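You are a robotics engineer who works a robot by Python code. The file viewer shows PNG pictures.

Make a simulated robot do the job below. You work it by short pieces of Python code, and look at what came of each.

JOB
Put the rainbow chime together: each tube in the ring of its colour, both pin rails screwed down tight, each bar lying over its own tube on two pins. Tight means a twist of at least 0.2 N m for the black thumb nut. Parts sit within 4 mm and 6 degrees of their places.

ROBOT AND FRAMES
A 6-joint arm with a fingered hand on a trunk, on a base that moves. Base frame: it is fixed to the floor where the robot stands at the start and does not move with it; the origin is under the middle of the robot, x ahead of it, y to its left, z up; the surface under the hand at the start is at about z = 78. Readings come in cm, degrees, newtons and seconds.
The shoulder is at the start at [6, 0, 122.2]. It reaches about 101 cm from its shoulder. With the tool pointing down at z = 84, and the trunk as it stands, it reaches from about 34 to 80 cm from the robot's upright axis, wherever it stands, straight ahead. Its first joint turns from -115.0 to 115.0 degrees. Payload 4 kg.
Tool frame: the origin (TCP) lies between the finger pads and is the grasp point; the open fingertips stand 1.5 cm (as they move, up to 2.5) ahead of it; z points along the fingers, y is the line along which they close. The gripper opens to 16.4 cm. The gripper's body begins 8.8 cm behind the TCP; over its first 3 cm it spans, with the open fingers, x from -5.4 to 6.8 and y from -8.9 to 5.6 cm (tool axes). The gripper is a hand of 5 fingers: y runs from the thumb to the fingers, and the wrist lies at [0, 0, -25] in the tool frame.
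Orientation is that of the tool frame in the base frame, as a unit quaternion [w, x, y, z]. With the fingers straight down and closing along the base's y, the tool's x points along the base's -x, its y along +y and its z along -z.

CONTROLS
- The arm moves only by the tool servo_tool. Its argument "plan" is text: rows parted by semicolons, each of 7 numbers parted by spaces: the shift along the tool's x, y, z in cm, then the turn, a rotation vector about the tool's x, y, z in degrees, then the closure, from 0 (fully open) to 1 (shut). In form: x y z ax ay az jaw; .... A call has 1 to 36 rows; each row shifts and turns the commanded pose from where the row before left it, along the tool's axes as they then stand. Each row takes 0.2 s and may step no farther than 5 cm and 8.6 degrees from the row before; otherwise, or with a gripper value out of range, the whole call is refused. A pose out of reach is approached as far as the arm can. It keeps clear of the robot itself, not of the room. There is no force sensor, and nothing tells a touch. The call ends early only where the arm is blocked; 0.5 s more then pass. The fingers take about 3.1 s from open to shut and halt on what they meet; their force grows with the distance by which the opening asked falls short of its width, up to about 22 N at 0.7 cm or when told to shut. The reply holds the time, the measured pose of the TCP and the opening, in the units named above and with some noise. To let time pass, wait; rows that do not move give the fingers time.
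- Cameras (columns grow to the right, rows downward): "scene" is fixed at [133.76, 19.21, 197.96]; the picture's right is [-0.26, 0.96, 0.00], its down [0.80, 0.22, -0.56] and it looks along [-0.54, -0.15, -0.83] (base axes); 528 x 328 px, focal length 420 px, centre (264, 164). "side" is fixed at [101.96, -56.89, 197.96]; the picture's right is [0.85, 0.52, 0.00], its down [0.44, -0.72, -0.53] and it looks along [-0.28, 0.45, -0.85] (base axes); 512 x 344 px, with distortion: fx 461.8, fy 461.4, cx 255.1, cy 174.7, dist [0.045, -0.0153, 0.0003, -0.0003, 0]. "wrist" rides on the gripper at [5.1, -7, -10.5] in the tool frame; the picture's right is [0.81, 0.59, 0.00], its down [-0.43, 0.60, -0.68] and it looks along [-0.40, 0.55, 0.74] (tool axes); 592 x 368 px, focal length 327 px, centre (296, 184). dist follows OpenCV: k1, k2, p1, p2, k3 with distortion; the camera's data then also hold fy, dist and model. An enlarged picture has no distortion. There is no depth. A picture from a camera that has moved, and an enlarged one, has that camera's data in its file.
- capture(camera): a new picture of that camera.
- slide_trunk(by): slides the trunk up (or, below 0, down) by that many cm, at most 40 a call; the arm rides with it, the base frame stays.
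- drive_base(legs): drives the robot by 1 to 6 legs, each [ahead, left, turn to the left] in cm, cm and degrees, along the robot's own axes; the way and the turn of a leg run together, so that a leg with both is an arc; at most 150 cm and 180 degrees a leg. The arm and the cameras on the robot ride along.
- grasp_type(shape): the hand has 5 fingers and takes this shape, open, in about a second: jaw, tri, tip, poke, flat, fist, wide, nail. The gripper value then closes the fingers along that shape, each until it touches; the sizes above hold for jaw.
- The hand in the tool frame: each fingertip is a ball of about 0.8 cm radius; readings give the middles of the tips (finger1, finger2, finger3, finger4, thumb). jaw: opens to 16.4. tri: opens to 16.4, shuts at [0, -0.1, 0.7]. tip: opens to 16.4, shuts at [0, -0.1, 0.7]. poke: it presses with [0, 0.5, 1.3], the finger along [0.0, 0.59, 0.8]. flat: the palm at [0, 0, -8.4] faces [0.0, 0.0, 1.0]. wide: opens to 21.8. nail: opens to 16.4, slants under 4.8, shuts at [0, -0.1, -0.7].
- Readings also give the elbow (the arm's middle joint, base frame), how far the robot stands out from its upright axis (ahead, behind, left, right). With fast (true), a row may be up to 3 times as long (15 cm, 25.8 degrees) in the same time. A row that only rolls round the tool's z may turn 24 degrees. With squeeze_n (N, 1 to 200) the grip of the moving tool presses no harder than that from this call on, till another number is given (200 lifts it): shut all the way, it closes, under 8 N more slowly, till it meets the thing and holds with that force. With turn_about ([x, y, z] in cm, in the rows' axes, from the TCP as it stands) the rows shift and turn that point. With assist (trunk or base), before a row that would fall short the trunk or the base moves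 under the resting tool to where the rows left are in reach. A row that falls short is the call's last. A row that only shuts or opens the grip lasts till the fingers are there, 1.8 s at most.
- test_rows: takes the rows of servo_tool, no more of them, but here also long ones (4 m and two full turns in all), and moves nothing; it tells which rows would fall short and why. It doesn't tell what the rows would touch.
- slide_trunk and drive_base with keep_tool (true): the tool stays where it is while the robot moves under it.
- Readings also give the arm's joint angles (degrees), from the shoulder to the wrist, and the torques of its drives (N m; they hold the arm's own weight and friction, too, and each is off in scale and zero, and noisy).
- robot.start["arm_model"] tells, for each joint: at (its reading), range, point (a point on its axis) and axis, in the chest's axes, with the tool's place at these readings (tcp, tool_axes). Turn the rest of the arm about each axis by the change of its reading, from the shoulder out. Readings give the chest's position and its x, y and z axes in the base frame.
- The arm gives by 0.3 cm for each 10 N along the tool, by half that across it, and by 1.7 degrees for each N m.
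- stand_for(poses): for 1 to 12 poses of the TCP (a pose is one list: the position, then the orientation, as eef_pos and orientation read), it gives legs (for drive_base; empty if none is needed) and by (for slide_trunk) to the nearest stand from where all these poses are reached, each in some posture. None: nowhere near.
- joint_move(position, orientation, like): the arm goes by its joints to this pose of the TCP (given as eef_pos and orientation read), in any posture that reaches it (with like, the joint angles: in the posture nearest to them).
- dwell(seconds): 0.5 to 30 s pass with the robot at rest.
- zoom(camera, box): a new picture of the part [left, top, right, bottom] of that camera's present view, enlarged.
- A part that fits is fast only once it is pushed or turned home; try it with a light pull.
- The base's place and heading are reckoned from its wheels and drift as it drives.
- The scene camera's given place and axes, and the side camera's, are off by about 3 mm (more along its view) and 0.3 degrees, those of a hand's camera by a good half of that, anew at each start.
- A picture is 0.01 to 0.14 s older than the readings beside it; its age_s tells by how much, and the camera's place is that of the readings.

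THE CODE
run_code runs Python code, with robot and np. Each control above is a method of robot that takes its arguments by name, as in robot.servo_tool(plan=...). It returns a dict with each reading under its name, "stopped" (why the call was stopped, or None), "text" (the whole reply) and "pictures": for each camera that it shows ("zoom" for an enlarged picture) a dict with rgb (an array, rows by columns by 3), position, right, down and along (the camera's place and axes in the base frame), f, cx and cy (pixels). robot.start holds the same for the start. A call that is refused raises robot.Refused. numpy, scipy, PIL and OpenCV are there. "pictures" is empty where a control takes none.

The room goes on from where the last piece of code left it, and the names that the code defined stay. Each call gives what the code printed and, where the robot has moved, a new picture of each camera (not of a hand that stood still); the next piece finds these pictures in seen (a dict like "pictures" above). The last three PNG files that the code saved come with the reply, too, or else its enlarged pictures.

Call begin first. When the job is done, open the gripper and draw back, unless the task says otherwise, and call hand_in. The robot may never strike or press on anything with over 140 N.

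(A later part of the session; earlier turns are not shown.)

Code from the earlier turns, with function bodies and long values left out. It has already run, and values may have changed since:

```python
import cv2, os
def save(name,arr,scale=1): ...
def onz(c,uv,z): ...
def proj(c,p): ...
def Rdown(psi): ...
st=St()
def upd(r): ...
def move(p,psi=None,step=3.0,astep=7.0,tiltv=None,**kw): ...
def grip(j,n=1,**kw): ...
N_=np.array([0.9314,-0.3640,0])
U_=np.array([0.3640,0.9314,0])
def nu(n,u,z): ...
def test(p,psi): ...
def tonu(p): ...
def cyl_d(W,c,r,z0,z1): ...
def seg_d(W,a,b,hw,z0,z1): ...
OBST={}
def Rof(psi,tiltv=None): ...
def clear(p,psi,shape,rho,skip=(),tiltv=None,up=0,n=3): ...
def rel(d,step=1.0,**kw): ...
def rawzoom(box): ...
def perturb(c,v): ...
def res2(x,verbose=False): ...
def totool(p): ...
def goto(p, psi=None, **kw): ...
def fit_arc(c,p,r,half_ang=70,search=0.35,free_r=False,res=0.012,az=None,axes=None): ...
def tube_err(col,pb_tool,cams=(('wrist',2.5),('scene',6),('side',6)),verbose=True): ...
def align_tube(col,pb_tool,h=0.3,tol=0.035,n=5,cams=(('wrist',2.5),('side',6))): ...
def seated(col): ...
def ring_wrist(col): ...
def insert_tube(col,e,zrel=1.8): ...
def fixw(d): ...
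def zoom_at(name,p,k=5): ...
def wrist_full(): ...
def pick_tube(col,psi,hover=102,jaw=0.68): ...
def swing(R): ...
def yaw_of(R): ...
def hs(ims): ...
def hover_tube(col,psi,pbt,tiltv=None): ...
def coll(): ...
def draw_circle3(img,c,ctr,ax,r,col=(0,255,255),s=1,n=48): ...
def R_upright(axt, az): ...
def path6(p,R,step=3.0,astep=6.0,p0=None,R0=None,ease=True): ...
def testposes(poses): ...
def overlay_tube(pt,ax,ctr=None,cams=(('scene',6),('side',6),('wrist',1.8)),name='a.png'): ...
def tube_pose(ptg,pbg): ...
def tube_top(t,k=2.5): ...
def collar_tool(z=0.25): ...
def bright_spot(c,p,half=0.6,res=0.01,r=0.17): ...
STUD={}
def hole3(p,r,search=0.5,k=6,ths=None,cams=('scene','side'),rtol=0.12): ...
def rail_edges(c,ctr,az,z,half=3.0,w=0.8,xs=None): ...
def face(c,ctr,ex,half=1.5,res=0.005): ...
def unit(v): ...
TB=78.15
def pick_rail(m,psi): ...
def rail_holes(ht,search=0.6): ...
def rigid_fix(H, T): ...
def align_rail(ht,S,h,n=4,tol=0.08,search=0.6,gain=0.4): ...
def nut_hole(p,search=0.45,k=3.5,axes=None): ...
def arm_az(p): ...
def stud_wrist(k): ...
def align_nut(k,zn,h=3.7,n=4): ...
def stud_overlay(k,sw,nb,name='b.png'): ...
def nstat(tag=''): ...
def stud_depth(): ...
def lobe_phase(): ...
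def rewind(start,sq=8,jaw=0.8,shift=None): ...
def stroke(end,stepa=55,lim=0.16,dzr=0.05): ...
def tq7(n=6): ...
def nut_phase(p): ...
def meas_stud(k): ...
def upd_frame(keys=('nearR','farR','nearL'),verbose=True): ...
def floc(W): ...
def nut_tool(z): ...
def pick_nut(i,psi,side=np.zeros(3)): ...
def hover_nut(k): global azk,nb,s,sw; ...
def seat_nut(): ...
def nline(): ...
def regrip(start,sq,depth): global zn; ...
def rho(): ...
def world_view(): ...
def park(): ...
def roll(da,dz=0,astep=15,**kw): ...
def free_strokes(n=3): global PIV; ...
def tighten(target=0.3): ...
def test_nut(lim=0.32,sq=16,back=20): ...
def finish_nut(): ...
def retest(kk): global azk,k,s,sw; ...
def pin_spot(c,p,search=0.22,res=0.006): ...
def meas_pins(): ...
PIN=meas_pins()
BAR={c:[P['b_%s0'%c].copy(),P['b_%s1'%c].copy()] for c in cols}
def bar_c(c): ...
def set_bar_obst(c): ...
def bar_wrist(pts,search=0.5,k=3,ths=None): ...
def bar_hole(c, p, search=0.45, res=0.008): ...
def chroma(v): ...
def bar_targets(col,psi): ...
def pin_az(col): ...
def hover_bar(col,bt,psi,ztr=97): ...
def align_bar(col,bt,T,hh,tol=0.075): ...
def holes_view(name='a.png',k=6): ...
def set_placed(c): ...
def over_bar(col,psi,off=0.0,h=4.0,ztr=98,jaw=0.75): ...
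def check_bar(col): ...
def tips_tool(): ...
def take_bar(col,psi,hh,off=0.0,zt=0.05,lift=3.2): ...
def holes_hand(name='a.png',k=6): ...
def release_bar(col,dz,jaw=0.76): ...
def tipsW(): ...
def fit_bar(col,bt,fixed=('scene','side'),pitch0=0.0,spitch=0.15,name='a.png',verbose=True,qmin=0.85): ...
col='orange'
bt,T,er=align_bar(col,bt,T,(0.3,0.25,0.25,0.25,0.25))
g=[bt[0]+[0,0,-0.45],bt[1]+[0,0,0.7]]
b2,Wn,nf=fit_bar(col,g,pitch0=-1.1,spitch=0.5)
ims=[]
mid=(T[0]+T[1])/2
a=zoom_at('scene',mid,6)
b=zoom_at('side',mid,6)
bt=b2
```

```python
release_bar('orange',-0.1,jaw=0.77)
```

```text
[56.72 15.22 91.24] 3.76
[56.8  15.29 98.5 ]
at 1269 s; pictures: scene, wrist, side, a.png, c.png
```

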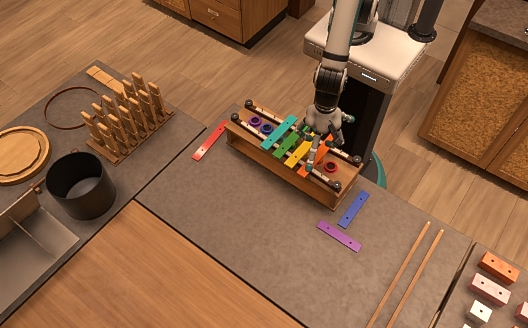

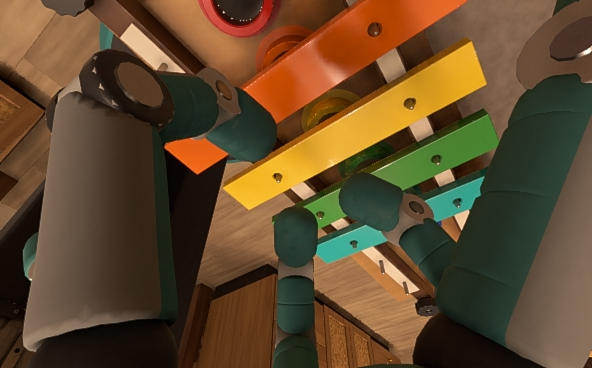

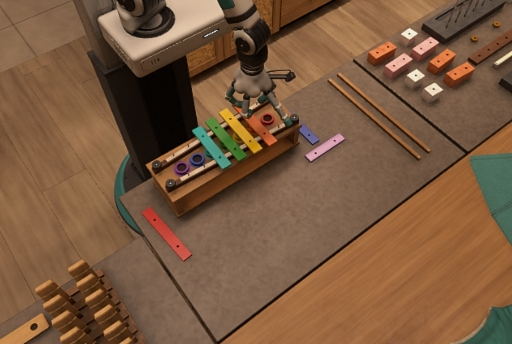

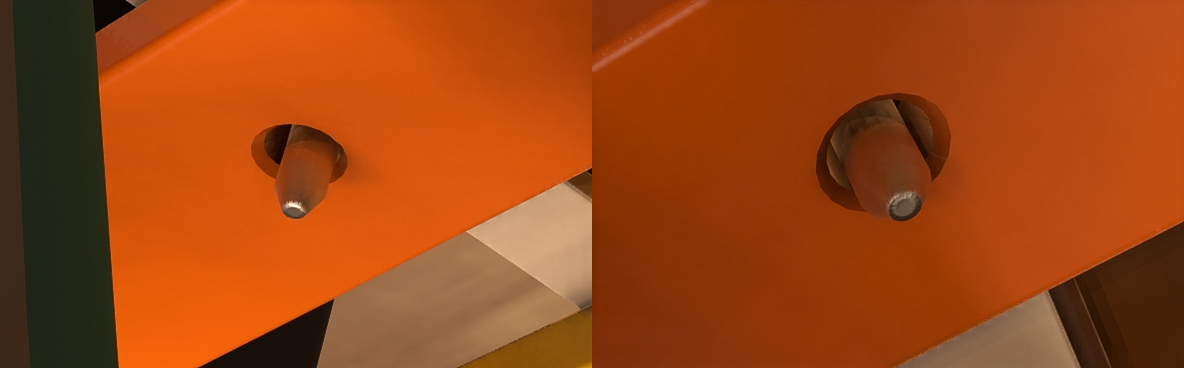

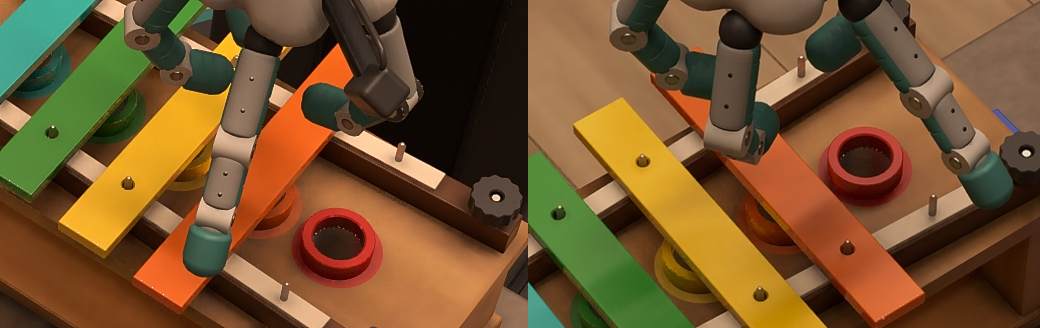

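```python
col='red';cen,az=bar_c(col);print(tonu(cen),az,arm_az(cen))
psi=-196.3;R=Rdown(psi)
for off in(0,1,2,3,4,5,6):
    tp=np.r_[cen[:2],TB+0.05]+0.22*R[:,1]+off*R[:,0]
    print(off,tonu(tp),clear(tp,psi,'nail',2.85,skip=('b_red',),up=20))
print(test(tp,psi))
a=zoom_at('scene',cen+4*N_,4);b=zoom_at('side',cen+4*N_,4);save('b.png',hs([a['rgb'],b['rgb']]))
```

```text
[56.07 -2.47 78.84] -16.317101823686855 -53.491721604254515
0 [56.09 -2.69 78.2 ] [(-0.08, 'top', 'th0'), (0.29, 'plate', 'th1'), (0.47, 'endR', 'th0')]
1 [57.09 -2.6  78.2 ] [(0.33, 'top', 'palm'), (1.01, 'endR', 'palm'), (1.17, 'plate', 'th1')]
2 [58.08 -2.51 78.2 ] [(0.86, 'top', 'palm'), (1.48, 'endR', 'palm'), (1.93, 'plate', 'f42')]
3 [59.08 -2.43 78.2 ] [(1.26, 'top', 'palm'), (1.83, 'plate', 'f42'), (1.96, 'endR', 'palm')]
4 [60.08 -2.34 78.2 ] [(1.73, 'plate', 'f42'), (1.73, 'top', 'f42'), (2.18, 'endR', 'f42')]
5 [61.07 -2.25 78.2 ] [(1.64, 'plate', 'f42'), (1.64, 'top', 'f42'), (2.09, 'endR', 'f42')]
6 [62.07 -2.16 78.2 ] [(1.54, 'plate', 'f42'), (1.54, 'top', 'f42'), (1.99, 'endR', 'f42')]
every row is in reach | fingertips at the last pose, as now bent (base frame): [[68.6, -24.1, 79.2], [57.7, -27.0, 78.9], [54.6, -26.2, 78.8], [47.0, -17.8, 79.2], [57.5, -21.9, 78.9]]
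at 1269 s; pictures: scene, wrist, side, b.png
```

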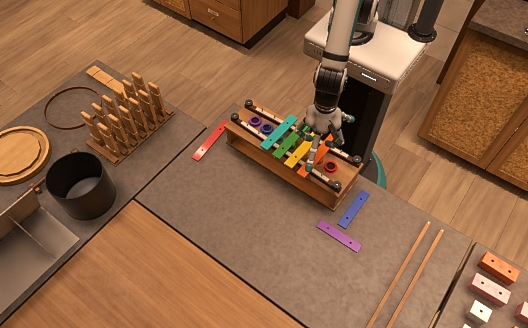

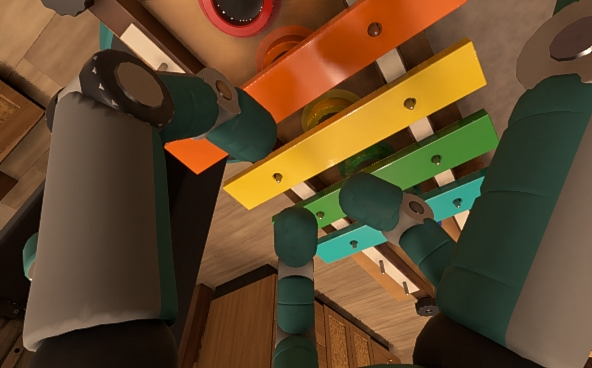

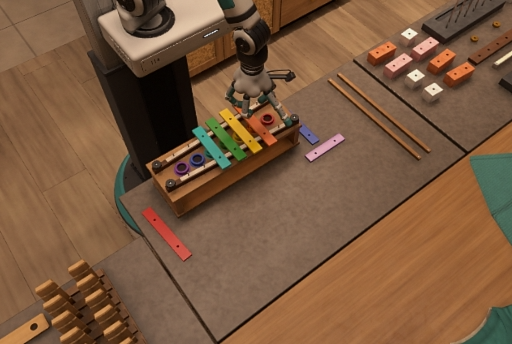

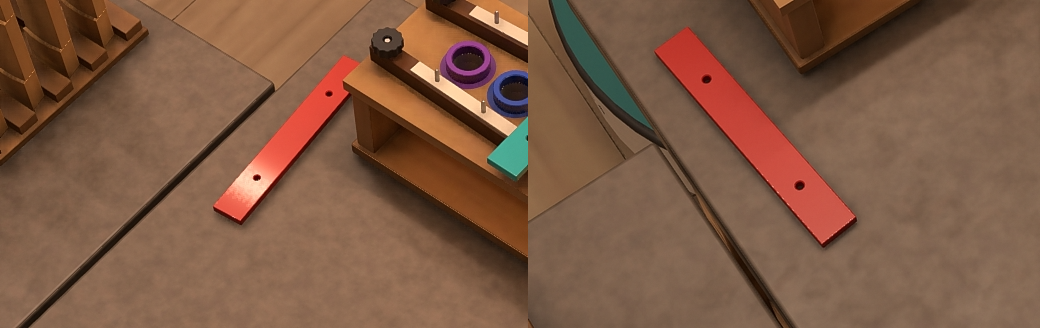

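```python
hh=over_bar('red',psi,off=4.0)
for t in tipsW(): print(tonu(t))
```

```text
hole [0.14 0.04 0.  ] q 0.96
 hole [0.08 0.06 0.  ] q 1.13
 spacing 10.966904248677297 11.0 w 4.1 [ 55.11 -23.97  82.16]
[70.79  2.48 83.28]
[62.   -4.41 82.86]
[58.62 -4.73 82.85]
[48.48  0.32 83.3 ]
[59.83  0.62 82.93]
at 1277 s; pictures: scene, wrist, side, a.png
```

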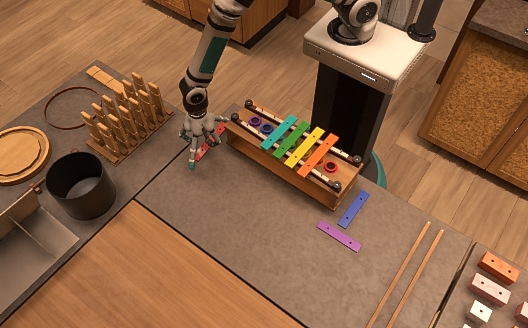

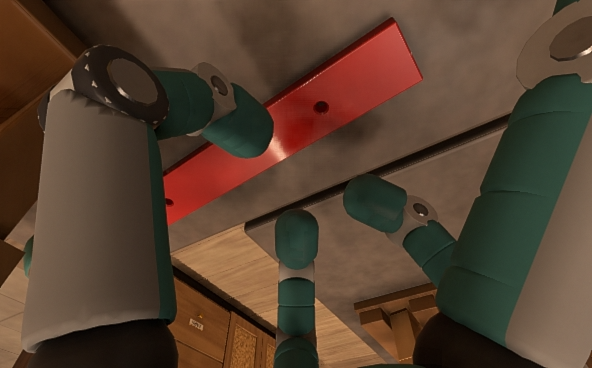

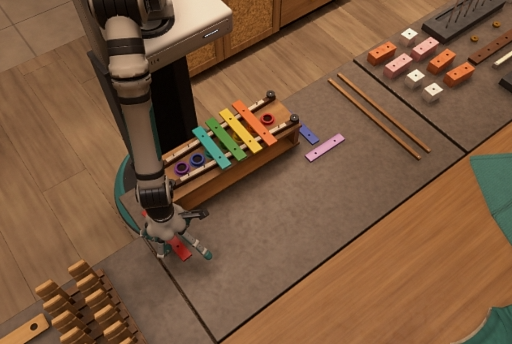

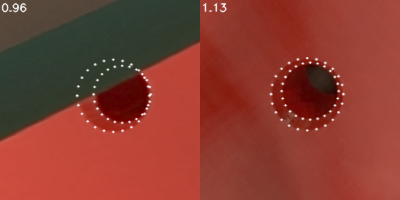

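```python
cen=(hh[0]+hh[1])/2;tp=np.r_[cen[:2],TB+0.25]+0.22*R[:,1]+4*R[:,0]
goto(tp+[0,0,1.3],psi,step=1.0);upd(robot.dwell(seconds=0.5));b=st.cp-st.p
move(tp+b,psi,step=0.4);print('down',st.p-tp)
grip(0.85,squeeze_n=5);grip(0.85,3);print(st.r['gripper_width'],st.r['fingertips'],st.p-tp)
move(st.cp+5*R[:,0]+[0,0,0.1],psi,step=0.6);print(st.r['gripper_width'],st.p-tp)
rel([0,0,-0.1]);grip(0.75);grip(0.75,2)
rel([0,0,2],step=0.7)
BAR['red']=[h+5*R[:,0]-[0,0,0.08] for h in hh]
cen,az=bar_c('red');goto(np.r_[cen[:2],TB+4]+0.22*R[:,1],psi,step=1);upd(robot.dwell(seconds=0.5))
hh=check_bar('red');print(np.degrees(np.arctan2(*(hh[1]-hh[0])[1::-1])))
```

```text
down [-0.07 -0.05  0.02]
3.0 [[9.87, -3.09, 0.15], [1.31, 1.85, -0.77], [-1.29, 1.93, -0.77], [-9.91, -3.23, -0.03], [-0.04, -2.25, -0.69]] [ 0.2 -0.1  0.2]
3.0 [ 4.78 -1.42  0.35]
 hole [-0.18  0.2   0.  ] q 1.61
 hole [-0.1   0.22  0.  ] q 1.64
 spacing 11.03702208899053 11.0 w 4.0 [ 56.25 -24.3   82.22]
-16.094479755096117
at 1291 s; pictures: scene, wrist, side, a.png
```

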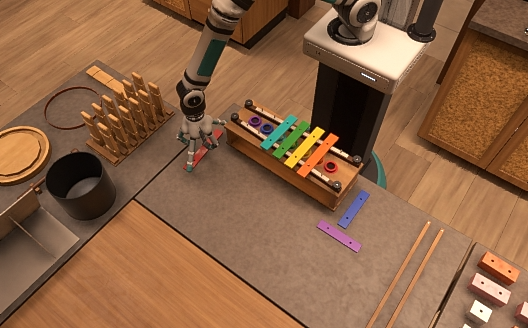

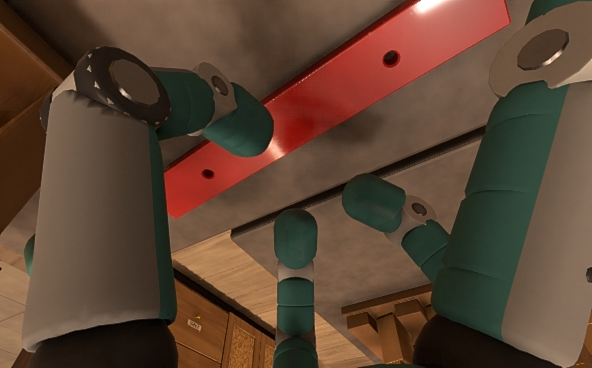

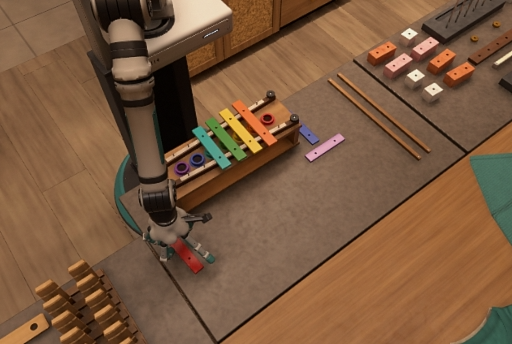

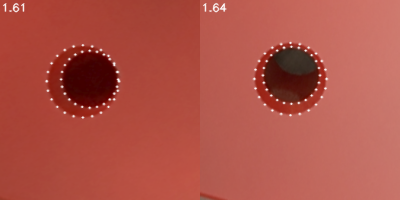

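```python
col='red';psi=-196.1;cen=(hh[0]+hh[1])/2
print(clear(np.r_[cen[:2],TB]+0.22*R[:,1],psi,'nail',2.85,skip=('b_red',),up=20))
bt=take_bar(col,psi,hh,zt=-0.03);print(st.r['fingertips'])
pm=(PIN['near',col]+PIN['far',col])/2
for k,p in STUD.items():
    print(k,tonu(p))
    OBST['nut'+k]=lambda W,p=p:seg_d(W,p,p+np.array([1e-3,0,0]),1.6,90,91.8)
print(clear(np.r_[pm[:2],91.2],pin_az(col)-180,'nail',2.85,skip=('b_red',),up=8,n=5))
```

```text
[(1.45, 'plate', 'f42'), (1.45, 'top', 'f42'), (1.9, 'endR', 'f42')]
down [-0.07  0.13 -0.09] bias [ 0.23 -0.03 -0.03] [ 0.3  -0.16  0.06]
shut 3.14 [0.04 0.16 0.  ]
lifted 3.14
  bar in tool [-5.36 -0.26 -0.91] [ 5.64 -0.37 -0.91] dp [0. 0. 0.] cost 0.0 nfix 0
[[9.72, -3.02, 0.32], [1.45, 1.96, -0.78], [-1.34, 1.92, -0.84], [-9.71, -3.1, 0.34], [0.0, -2.43, -0.77]]
nearR [43.07  4.84 91.53]
farR [50.53  4.72 91.54]
nearL [41.74 45.85 91.53]
farL [53.29 45.65 91.54]
[(0.09, 'p_orange', 'f32'), (1.35, 'pin_near_orange', 'f31'), (1.38, 'pin_far_orange', 'f21'), (1.46, 'railB', 'f21'), (1.53, 't_red', 'th2')]
at 1296 s; pictures: scene, wrist, side, a.png
```

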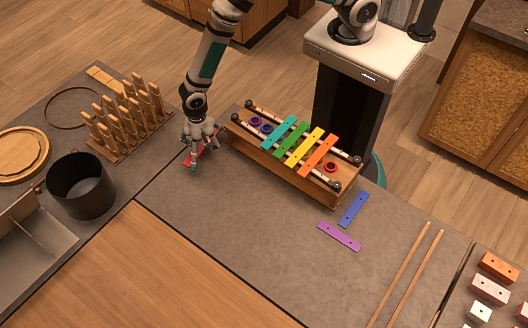

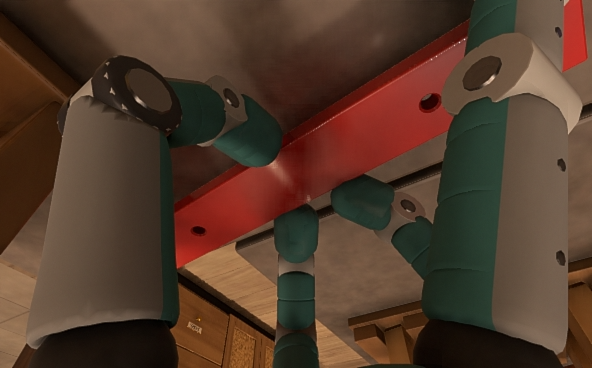

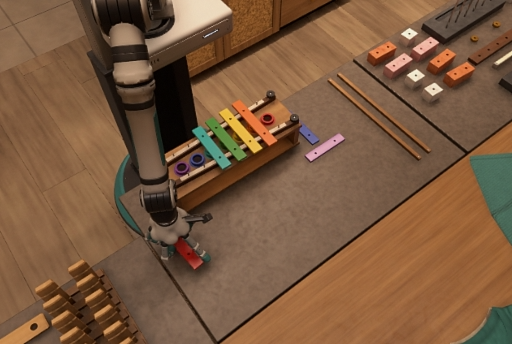

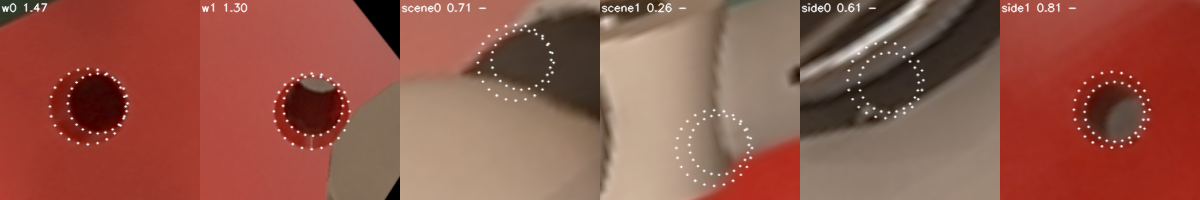

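```python
OBST.pop('b_red')
fit_bar.__defaults__=fit_bar.__defaults__[:-1]+(0.65,)
bt,Wn,nf=fit_bar(col,bt)
bt,T,er=hover_bar(col,bt,pin_az(col)-180)
print(st.r['fingertips'],st.r['time'])
```

```text
bar in tool [-5.37 -0.25 -0.91] [ 5.63 -0.38 -0.91] dp [0. 0. 0.] cost 0.0 nfix 0
  bar in tool [-5.33 -0.22 -0.86] [ 5.67 -0.42 -0.75] dp [ 0.01 -0.09 -0.21] cost 2.3 nfix 2
err [-0.04 -0.24  0.94] [ 0.12 -0.18  0.87] 3.2
  bar in tool [-5.47 -0.26 -0.81] [ 5.53 -0.27 -0.65] dp [ 0.18 -0.15 -0.08] cost 1.9 nfix 1
err [0.03 0.   0.85] [ 0.08 -0.2   0.71] 3.15
  bar in tool [-5.41 -0.3  -0.86] [ 5.59 -0.24 -0.6 ] dp [-0.04 -0.14 -0.11] cost 1.9 nfix 2
err [-0.13  0.13  0.55] [-0.1  -0.14  0.31] 3.15
  bar in tool [-5.42 -0.27 -0.84] [ 5.57 -0.31 -0.51] dp [ 0.03 -0.26 -0.07] cost 2.3 nfix 2
err [-0.17 -0.07  0.54] [-0.03 -0.05  0.21] 3.13
  bar in tool [-5.4  -0.23 -0.85] [ 5.6  -0.35 -0.47] dp [ 0.05 -0.18 -0.04] cost 1.4 nfix 2
err [-0.04 -0.02  0.66] [0.13 0.07 0.28] 3.13
[[9.72, -3.02, 0.32], [1.39, 1.94, -0.76], [-1.42, 1.82, -0.64], [-9.71, -3.1, 0.34], [-0.03, -2.38, -0.87]] 1309.3
at 1309 s; pictures: scene, wrist, side, a.png
```

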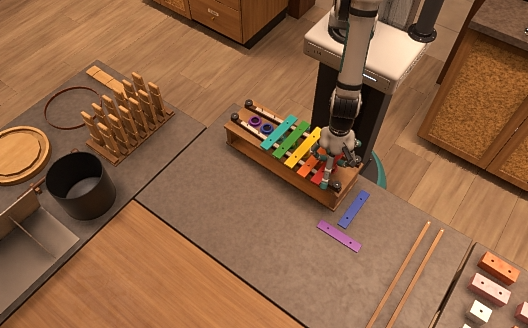

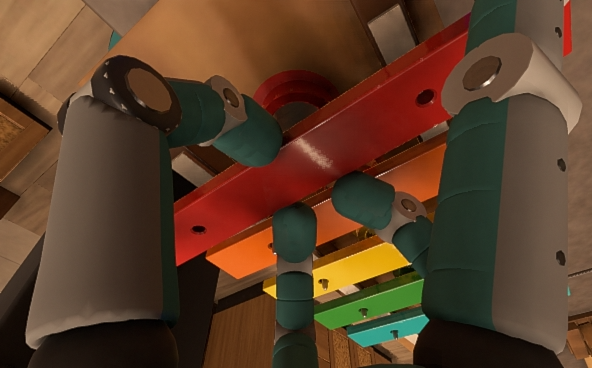

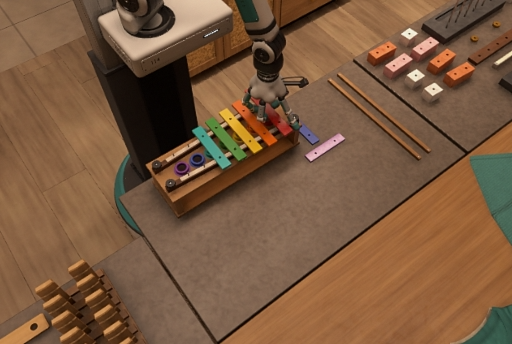

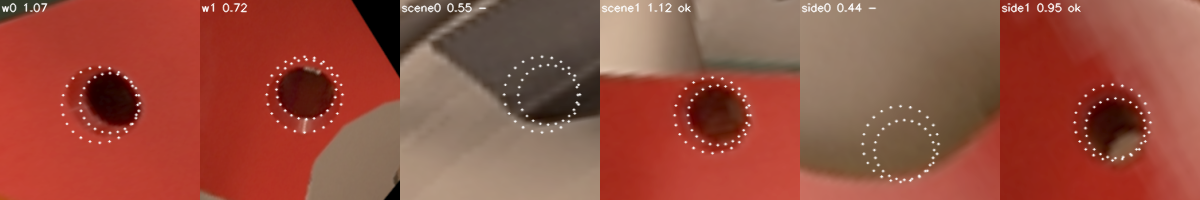

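```python
def pins_check(keys,name='c.png'):
    ims=[]
    for key in keys:
        p=PIN[key];c=zoom_at('wrist',p,6);im=c['rgb'].copy();uv=proj(c,p)
        x=int(np.clip(uv[0]-50,0,592-100));y=int(np.clip(uv[1]-60,0,368-120));t=cv2.resize(im[y:y+120,x:x+100],None,fx=2,fy=2,interpolation=cv2.INTER_CUBIC)
        cv2.circle(t,(int(2*(uv[0]-x)),int(2*(uv[1]-y))),3,(0,255,255),-1);ims.append(t)
        print(key,'px/cm %.0f'%(2*c['f']/np.linalg.norm(p-c['position'])))
    save(name,np.hstack(ims))
b2,Wn,nf=fit_bar(col,bt,pitch0=-0.4,spitch=0.6)
print([w-t-[0,0,0.8] for w,t in zip(Wn,T)])
pins_check((('near','orange'),('near','yellow'),('near','green'),('near','teal'),('far','orange')))
holes_view('b.png')
```

```text
bar in tool [-5.38 -0.25 -0.86] [ 5.61 -0.29 -0.39] dp [ 0.06 -0.12  0.04] cost 1.0 nfix 2
[array([-0.  ,  0.05,  0.76]), array([0.13, 0.08, 0.29])]
('near', 'orange') px/cm 203
('near', 'yellow') px/cm 173
('near', 'green') px/cm 148
('near', 'teal') px/cm 128
('far', 'orange') px/cm 239
at 1309 s; pictures: a.png, c.png, b.png
```

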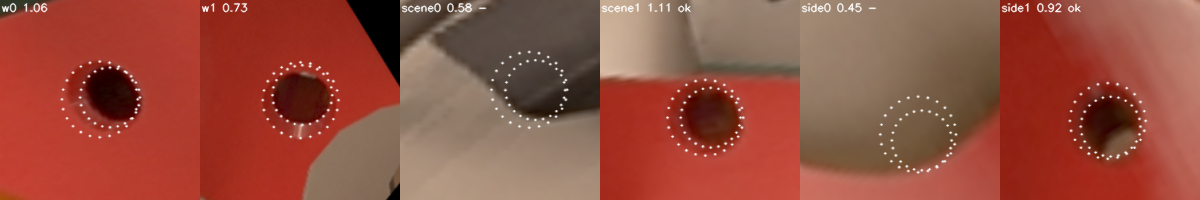

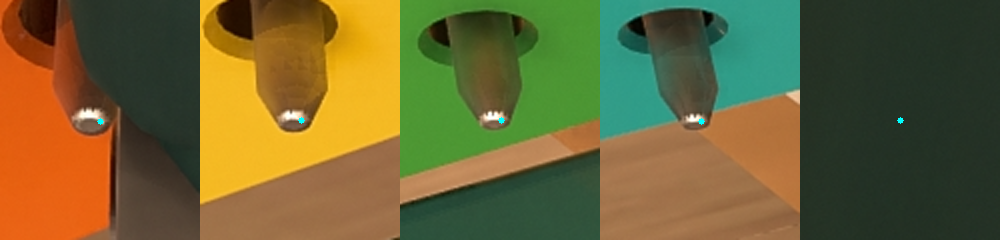

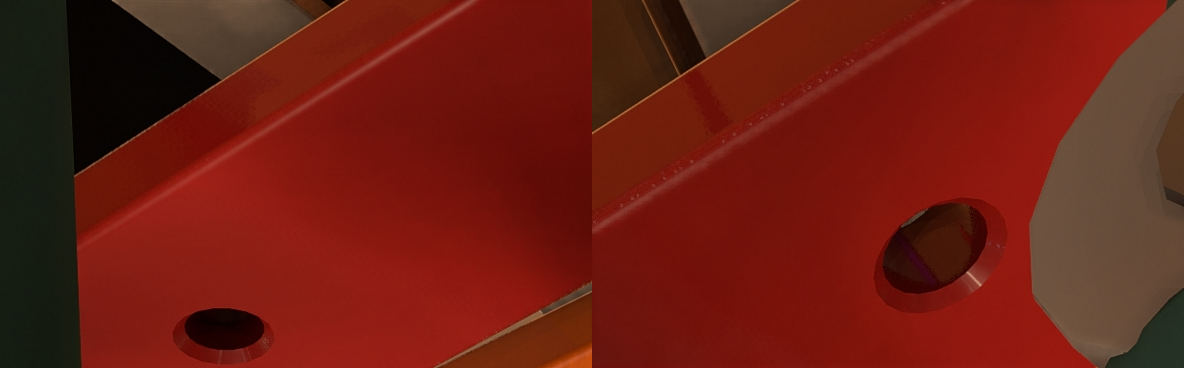

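```python
bt=b2
bt,T,er=align_bar(col,bt,T,(0.35,0.3,0.25,0.25,0.25),tol=0.09)
```

```text
bar in tool [-5.38 -0.23 -0.86] [ 5.61 -0.28 -0.37] dp [ 0.05 -0.11  0.03] cost 0.8 nfix 2
err [-0.02  0.05  0.74] [0.12 0.08 0.26] 3.13
  bar in tool [-5.37 -0.24 -0.87] [ 5.62 -0.26 -0.34] dp [-0.02 -0.1  -0.05] cost 0.8 nfix 2
err [-0.06  0.08  0.48] [0.05 0.02 0.4 ] 3.13
  bar in tool [-5.37 -0.25 -0.87] [ 5.61 -0.28 -0.37] dp [0.05 0.   0.06] cost 0.5 nfix 2
err [-0.11  0.06  0.44] [0.   0.01 0.39] 3.13
  bar in tool [-5.37 -0.24 -0.87] [ 5.62 -0.29 -0.38] dp [-0.03 -0.01  0.04] cost 0.3 nfix 2
err [-0.06  0.03  0.24] [ 0.06 -0.01  0.2 ] 3.13
at 1311 s; pictures: scene, wrist, side, a.png
```

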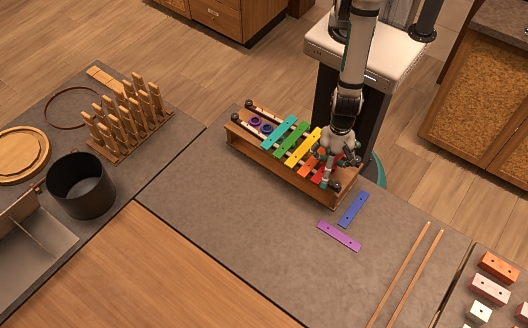

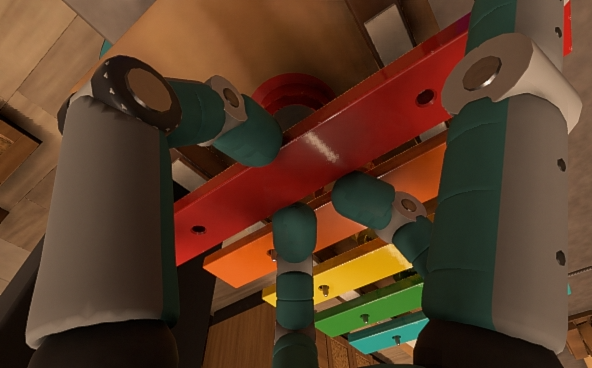

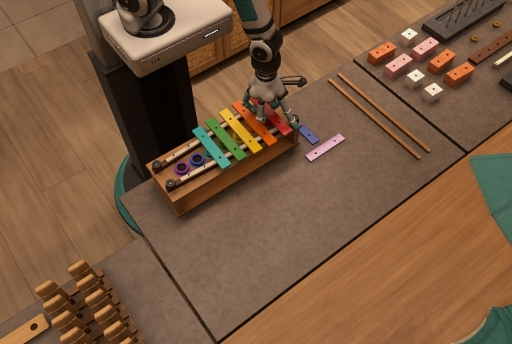

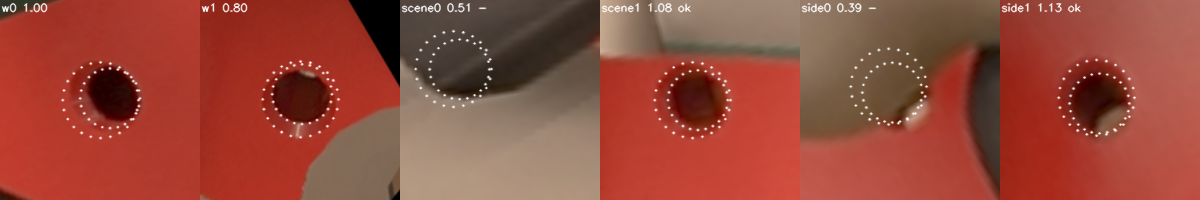

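```python
rel([0,0,-0.7],step=0.13);holes_hand();print(st.p)
```

```text
shift in hand [ 0.24 -0.23  0.01] [-0.04 -0.24 -0.  ] w 3.07 bottom over felt [np.float64(0.95), np.float64(0.87)]
[58.64 20.01 91.63]
at 1313 s; pictures: scene, wrist, side, a.png
```

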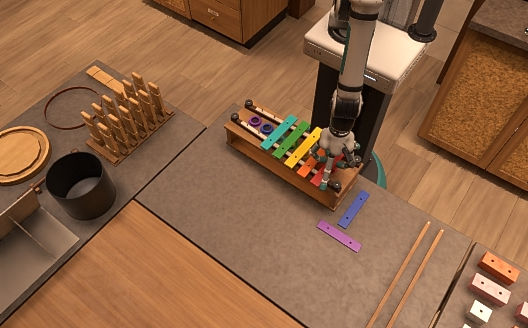

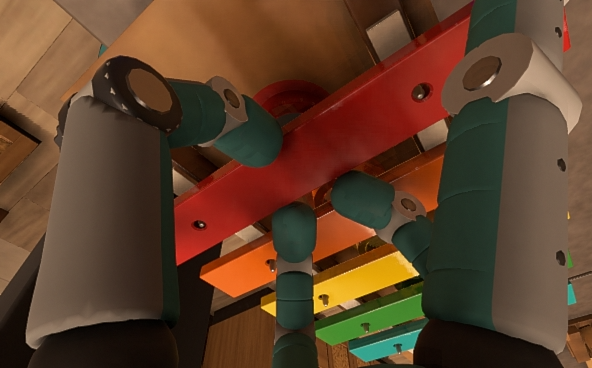

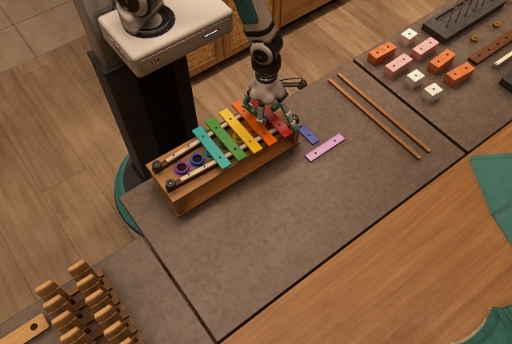

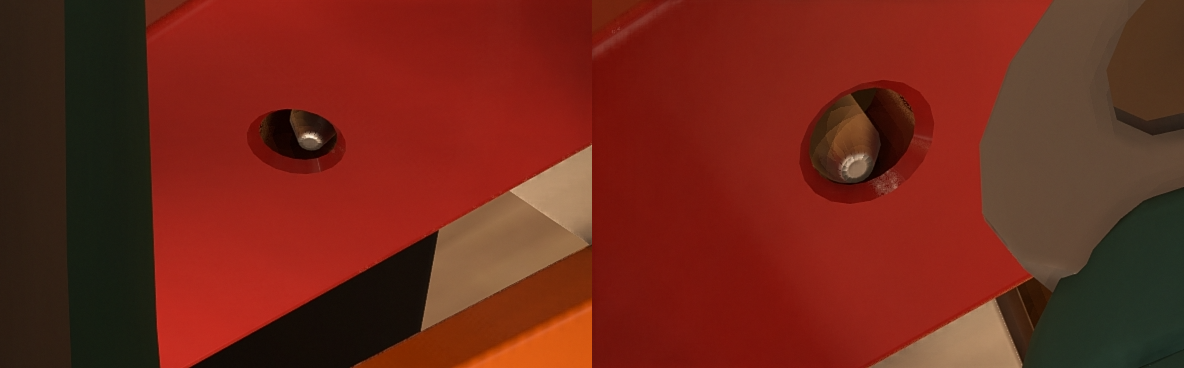

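```python
release_bar('red',0.35,jaw=0.77)
fit_bar.__defaults__=fit_bar.__defaults__[:-1]+(0.85,)
cen,az=bar_c('blue');print(tonu(cen),az,arm_az(cen),[tonu(p) for p in BAR['blue']])
cp_,azp=bar_c('purple');print(tonu(cp_),azp)
for ps in (az-180 if az>-100 else az,):
    R=Rdown(ps)
    for gap in(0.3,0.5,0.7):
      for off in (-2,0,2):
        tp=np.r_[cen[:2],TB+1.68]+R[:,1]*(1.5+0.8+gap-7.3)+off*R[:,0]
        print(ps,gap,off,tonu(tp),clear(tp,ps,'tri',9.0,up=20,n=4))
```

```text
[58.83 20.08 91.38] 3.68
[58.76 19.86 98.48]
[50.09 52.13 78.84] -21.973237204853124 16.89197525736018 [array([45.86, 52.18, 78.84]), array([54.33, 52.08, 78.84])]
[60.94 53.08 78.84] 68.33113537210936
-201.97323720485312 0.3 -2 [48.14 56.85 79.83] [(0.25, 'b_blue', 'f22'), (0.82, 'top', 'f21'), (0.93, 'b_purple', 'f12'), (0.98, 'plate', 'f22')]
-201.97323720485312 0.3 0 [50.14 56.83 79.83] [(0.25, 'b_blue', 'f22'), (0.82, 'top', 'f31'), (0.93, 'b_purple', 'f12'), (0.99, 'plate', 'f32')]
-201.97323720485312 0.3 2 [52.14 56.81 79.83] [(0.25, 'b_blue', 'f22'), (0.82, 'top', 'f31'), (0.99, 'plate', 'f32'), (1.13, 'b_purple', 'f12')]
-201.97323720485312 0.5 -2 [48.14 56.65 79.83] [(0.44, 'b_blue', 'f22'), (0.62, 'top', 'f21'), (0.78, 'plate', 'f22'), (0.93, 'b_purple', 'f12')]
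-201.97323720485312 0.5 0 [50.14 56.63 79.83] [(0.44, 'b_blue', 'f22'), (0.62, 'top', 'f31'), (0.79, 'plate', 'f32'), (0.93, 'b_purple', 'f12')]
-201.97323720485312 0.5 2 [52.14 56.61 79.83] [(0.44, 'b_blue', 'f22'), (0.62, 'top', 'f31'), (0.79, 'plate', 'f32'), (1.02, 'endL', 'f31')]
-201.97323720485312 0.7 -2 [48.14 56.45 79.83] [(0.42, 'top', 'f21'), (0.58, 'plate', 'f22'), (0.64, 'b_blue', 'f22'), (0.82, 'endL', 'f21')]
-201.97323720485312 0.7 0 [50.14 56.43 79.83] [(0.42, 'top', 'f31'), (0.59, 'plate', 'f32'), (0.64, 'b_blue', 'f22'), (0.82, 'endL', 'f31')]
-201.97323720485312 0.7 2 [52.14 56.41 79.83] [(0.42, 'top', 'f31'), (0.59, 'plate', 'f32'), (0.64, 'b_blue', 'f22'), (0.82, 'endL', 'f31')]
at 1319 s; pictures: scene, wrist, side, a.png, c.png
```

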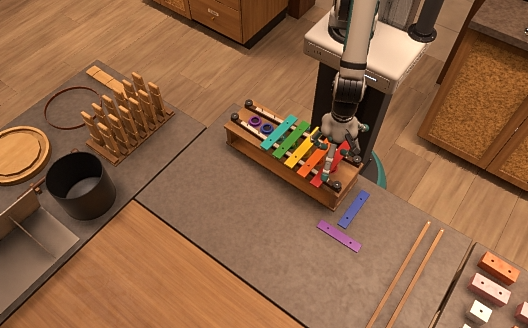

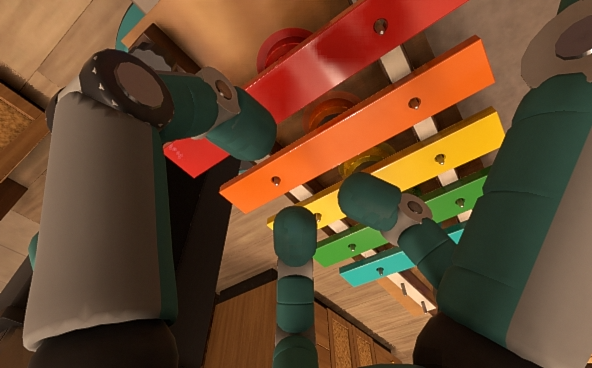

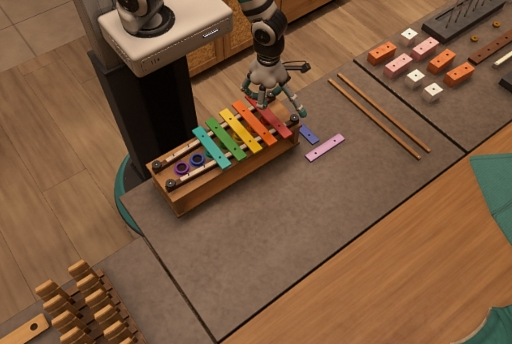

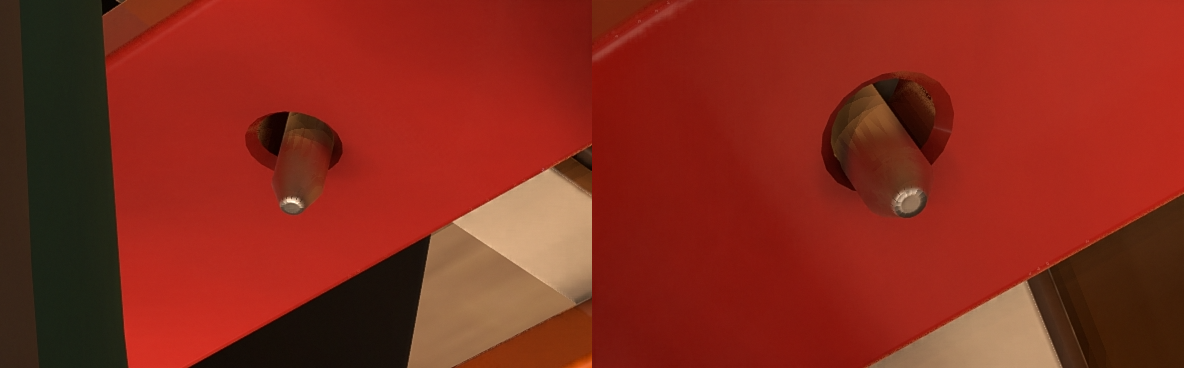

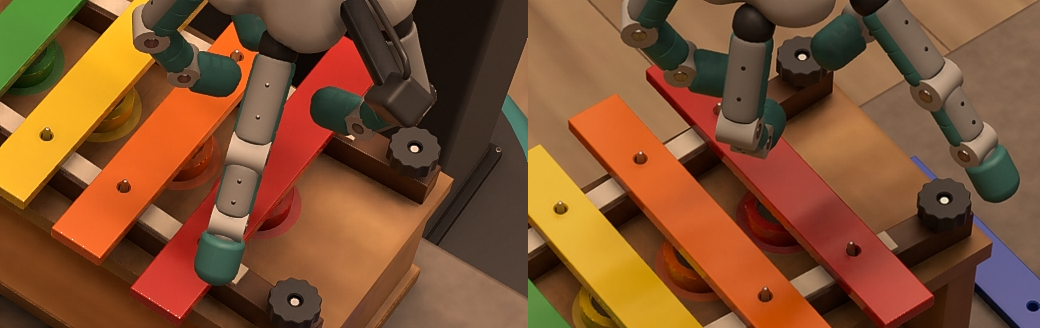

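```python
ps=-202.0;R=Rdown(ps)
tp=nu(50.1,56.6,TB+1.68)
OBST['stickA']=lambda W,a=nu(39,73.05,0),b=nu(79,73.45,0):seg_d(W,a,b,0.7,TB,TB+1.4)
for p,up in((tp+2*U_+[0,0,1.3],20),(tp+[0,0,1.3],0),(tp,0),(tp+3.5*U_,0)):
    print(tonu(p),clear(p,ps,'tri',9.0,up=up,n=4))
print(test(tp,ps))
move(np.r_[st.cp[:2],100],step=1.5)
move(np.r_[(tp+2*U_)[:2],100],ps,step=3);grip(0.0);grip(0.0)
goto(tp+2*U_+[0,0,1.3],ps,step=1.5);upd(robot.dwell(seconds=0.5))
for t in tipsW(): print(tonu(t))
hh=check_bar('blue')
```

```text
[50.1  58.6  81.13] [(0.63, 'b_blue', 'f22'), (2.59, 'top', 'f21'), (2.71, 'b_purple', 'f12'), (2.93, 'plate', 'f22')]
[50.1  56.6  81.13] [(1.0, 'endL', 'f31'), (1.12, 'plate', 'f32'), (1.13, 'b_blue', 'f32'), (1.89, 'top', 'f20')]
[50.1  56.6  79.83] [(0.47, 'b_blue', 'f32'), (0.76, 'plate', 'f32'), (0.93, 'b_purple', 'f12'), (1.0, 'endL', 'f31')]
[50.1  60.1  79.83] [(-0.67, 'b_blue', 'f22'), (2.51, 'stickA', 'th2'), (2.89, 'b_purple', 'f12'), (4.25, 'plate', 'f22')]
every row is in reach | fingertips at the last pose, as now bent (base frame): [[78.8, 33.7, 80.9], [67.7, 31.9, 80.5], [64.8, 33.1, 80.5], [58.1, 42.0, 80.7], [68.1, 37.0, 80.5]]
[61.28 62.22 82.04]
[55.19 51.35 80.29]
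[44.72 51.41 80.33]
[38.86 62.44 82.01]
[50.14 67.65 80.31]
 hole [0.02 0.05 0.  ] q 1.27
 hole [0.03 0.05 0.  ] q 1.21
 spacing 8.478484425189095 8.5 w 16.39 [67.86 36.43 80.99]
at 1329 s; pictures: scene, wrist, side, a.png
```

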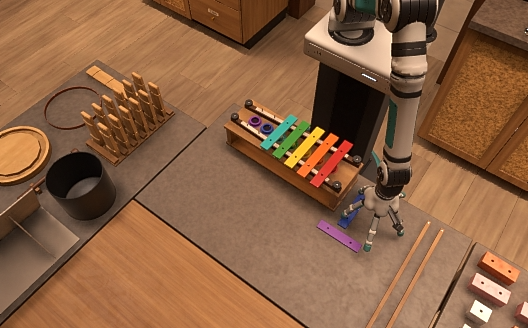

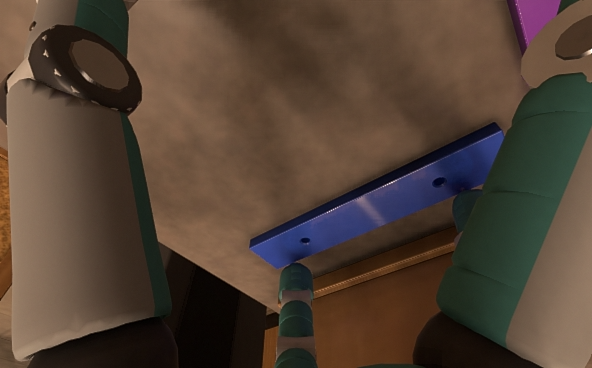

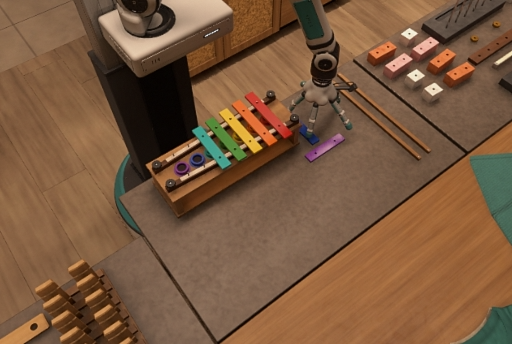

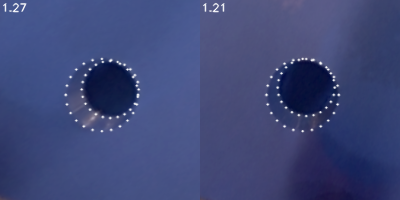

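```python
move(st.cp-2.0*U_,ps,step=0.5);upd(robot.dwell(seconds=0.5))
tt=[tonu(t) for t in tipsW()];print(tt[1],tt[2])
assert 49.05<tt[1][1]<49.65 and 49.05<tt[2][1]<49.65
dz=TB+0.98-(tt[1][2]+tt[2][2]+tt[4][2])/3
move(st.cp+[0,0,dz],ps,step=0.35);upd(robot.dwell(seconds=0.5))
for t in tipsW(): print(tonu(t))
w=wrist_full();save('b.png',w['rgb'])
move(st.cp+3.8*U_,ps,step=0.5)
for t in tipsW(): print(tonu(t))
```

```text
[55.17 49.34 80.13] [44.7  49.41 80.17]
[61.24 60.24 81.2 ]
[55.15 49.37 79.45]
[44.68 49.43 79.49]
[38.82 60.46 81.17]
[50.1  65.67 79.47]
[61.3  64.14 81.23]
[55.36 53.04 79.55]
[44.75 53.06 79.46]
[38.88 64.17 81.06]
[50.12 69.47 79.43]
at 1335 s; pictures: scene, wrist, side, b.png
```

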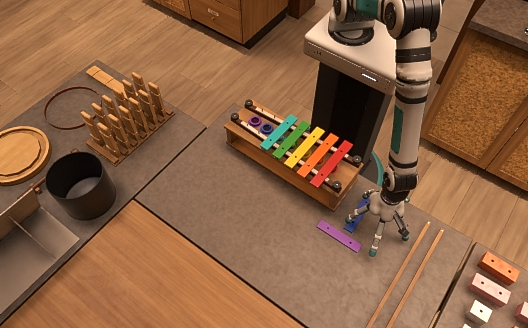

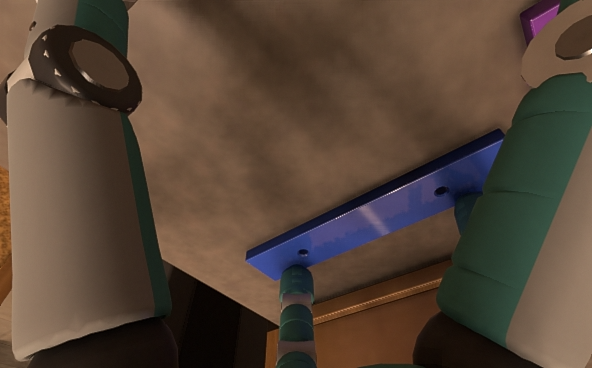

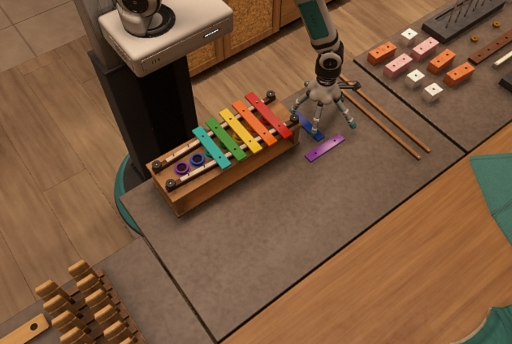

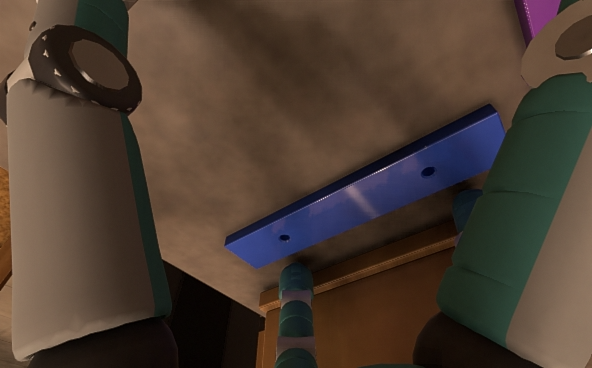

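```python
w=wrist_full()
BAR['blue']=[onz(w,np.array(uv,float),TB+0.8) for uv in((303,252),(441,191))];hh=check_bar('blue');BAR['blue']=[h-[0,0,0.08] for h in hh];set_bar_obst('blue')
cen,az=bar_c('blue');print(tonu(cen),az)
move(st.cp-0.5*U_,ps,step=0.3);move(st.cp+[0,0,1.8],ps,step=0.6)
grip(0.35);grip(0.35,2);print(st.r['fingertips'],st.r['gripper_width'])
ft=np.array(st.r['fingertips']);yf=(ft[1,1]+ft[2,1])/2;zf=ft[[1,2,4],2].max();rho=-ft[4,1]
tp=np.r_[cen[:2],TB+1.1+zf]+R[:,1]*(1.5+0.8+0.6-yf)
print(tonu(tp),clear(tp,ps,'tri',rho,up=2,n=4),clear(tp+5.5*U_,ps,'tri',rho,n=4,skip=('b_blue',)))
```

```text
hole [-0.07 -0.08  0.  ] q 1.17
 hole [-0.01 -0.08  0.  ] q 1.21
 spacing 8.47227194697224 8.5 w 16.31 [68.55 38.13 80.08]
[50.13 54.24 78.87] -20.674802699422912
[[11.3, -3.7, -1.07], [3.61, 5.03, 0.56], [-3.59, 4.87, 0.67], [-11.16, -3.58, -0.94], [0.02, -6.13, 0.67]] 10.66
[50.15 56.29 79.92] [(0.5, 'b_blue', 'f32'), (1.02, 'b_purple', 'f12'), (1.99, 'top', 'f20'), (2.01, 'endL', 'f20')] [(3.4, 'stickA', 'th1'), (4.48, 'b_purple', 'f12'), (7.51, 'endL', 'f20'), (7.82, 'top', 'f20')]
at 1340 s; pictures: scene, wrist, side, a.png
```

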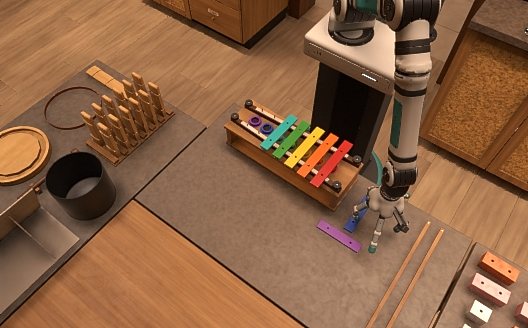

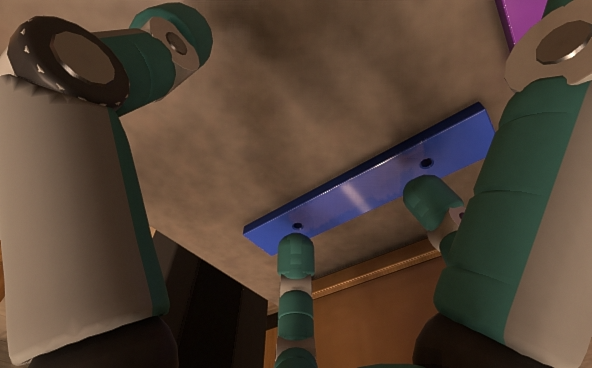

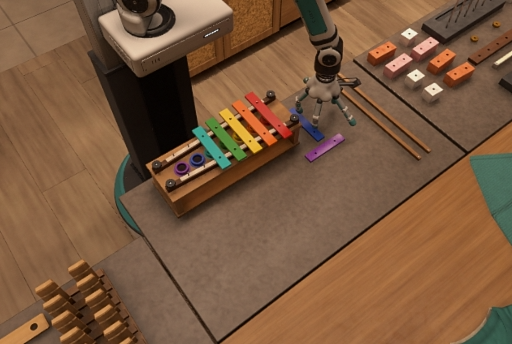

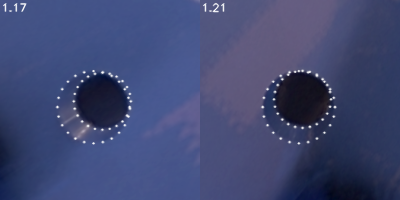

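```python
goto(tp+[0,0,1.5],ps,step=0.7);upd(robot.dwell(seconds=0.5))
goto(tp,ps,step=0.4);upd(robot.dwell(seconds=0.5))
tt=[tonu(t) for t in tipsW()];print(tt[1],tt[2],tt[4])
dz=TB+0.97-min(tt[1][2],tt[2][2],tt[4][2])
move(st.cp+[0,0,np.clip(dz,-0.3,0.3)]+0.3*U_,ps,step=0.3)
tt=[tonu(t) for t in tipsW()];print(tt[1],tt[2],tt[4])
move(st.cp+6.0*U_,ps,step=0.5)
for t in tipsW(): print(tonu(t))
```

```text
[53.81 51.26 79.29] [46.61 51.46 79.18] [50.29 62.44 79.2 ]
[53.91 51.54 79.23] [46.71 51.75 79.12] [50.39 62.72 79.14]
[61.58 66.33 80.94]
[53.84 57.64 79.3 ]
[46.55 57.64 79.17]
[39.14 66.42 81.01]
[50.31 68.83 79.21]
at 1349 s; pictures: scene, wrist, side
```

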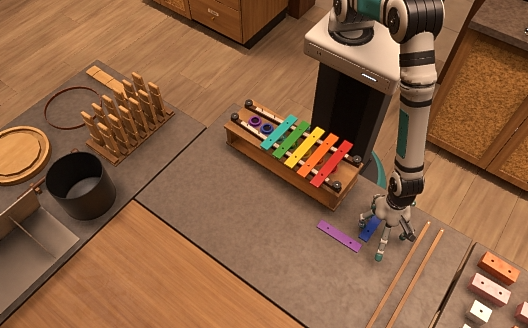

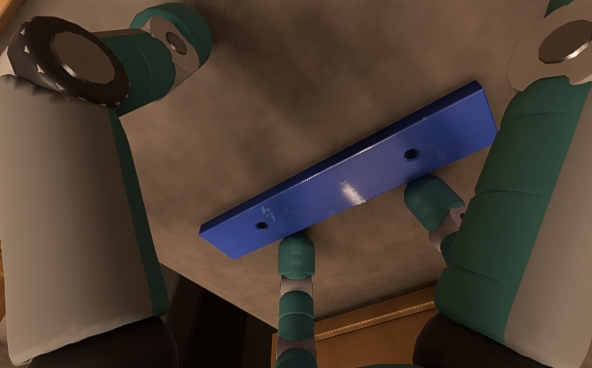

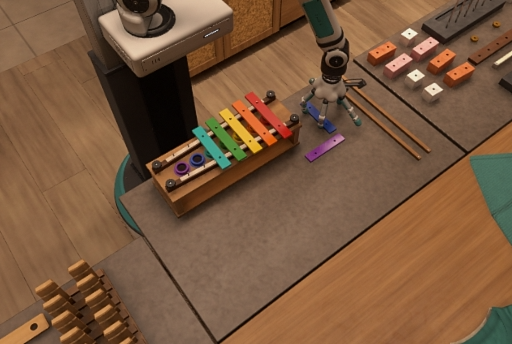

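```python
w=wrist_full()
BAR['blue']=[onz(w,np.array(uv,float),TB+0.8) for uv in((262,226),(412,154))];hh=check_bar('blue');BAR['blue']=[h-[0,0,0.08] for h in hh];set_bar_obst('blue')
col='blue';cen,az=bar_c('blue');print(tonu(cen),az);psi=az-180
print(clear(np.r_[cen[:2],TB]+0.22*Rdown(psi)[:,1],psi,'nail',2.85,skip=('b_blue',),up=20))
move(st.cp-0.5*U_,ps,step=0.3)
hh=over_bar(col,psi,ztr=83.5)
```

```text
hole [-0.04 -0.04  0.  ] q 1.38
 hole [-0.06 -0.04  0.  ] q 1.30
 spacing 8.494843624391088 8.5 w 10.73 [69.53 40.08 79.95]
[50.03 59.72 78.87] -22.554245964350848
[(1.69, 'b_purple', 'f12'), (5.46, 'top', 'f20'), (5.86, 'endL', 'f20')]
 hole [-0.06  0.01  0.  ] q 1.50
 hole [-0.04 -0.03  0.  ] q 1.20
 spacing 8.53239542429389 8.5 w 4.06 [68.3  37.13 82.19]
at 1355 s; pictures: scene, wrist, side, a.png
```

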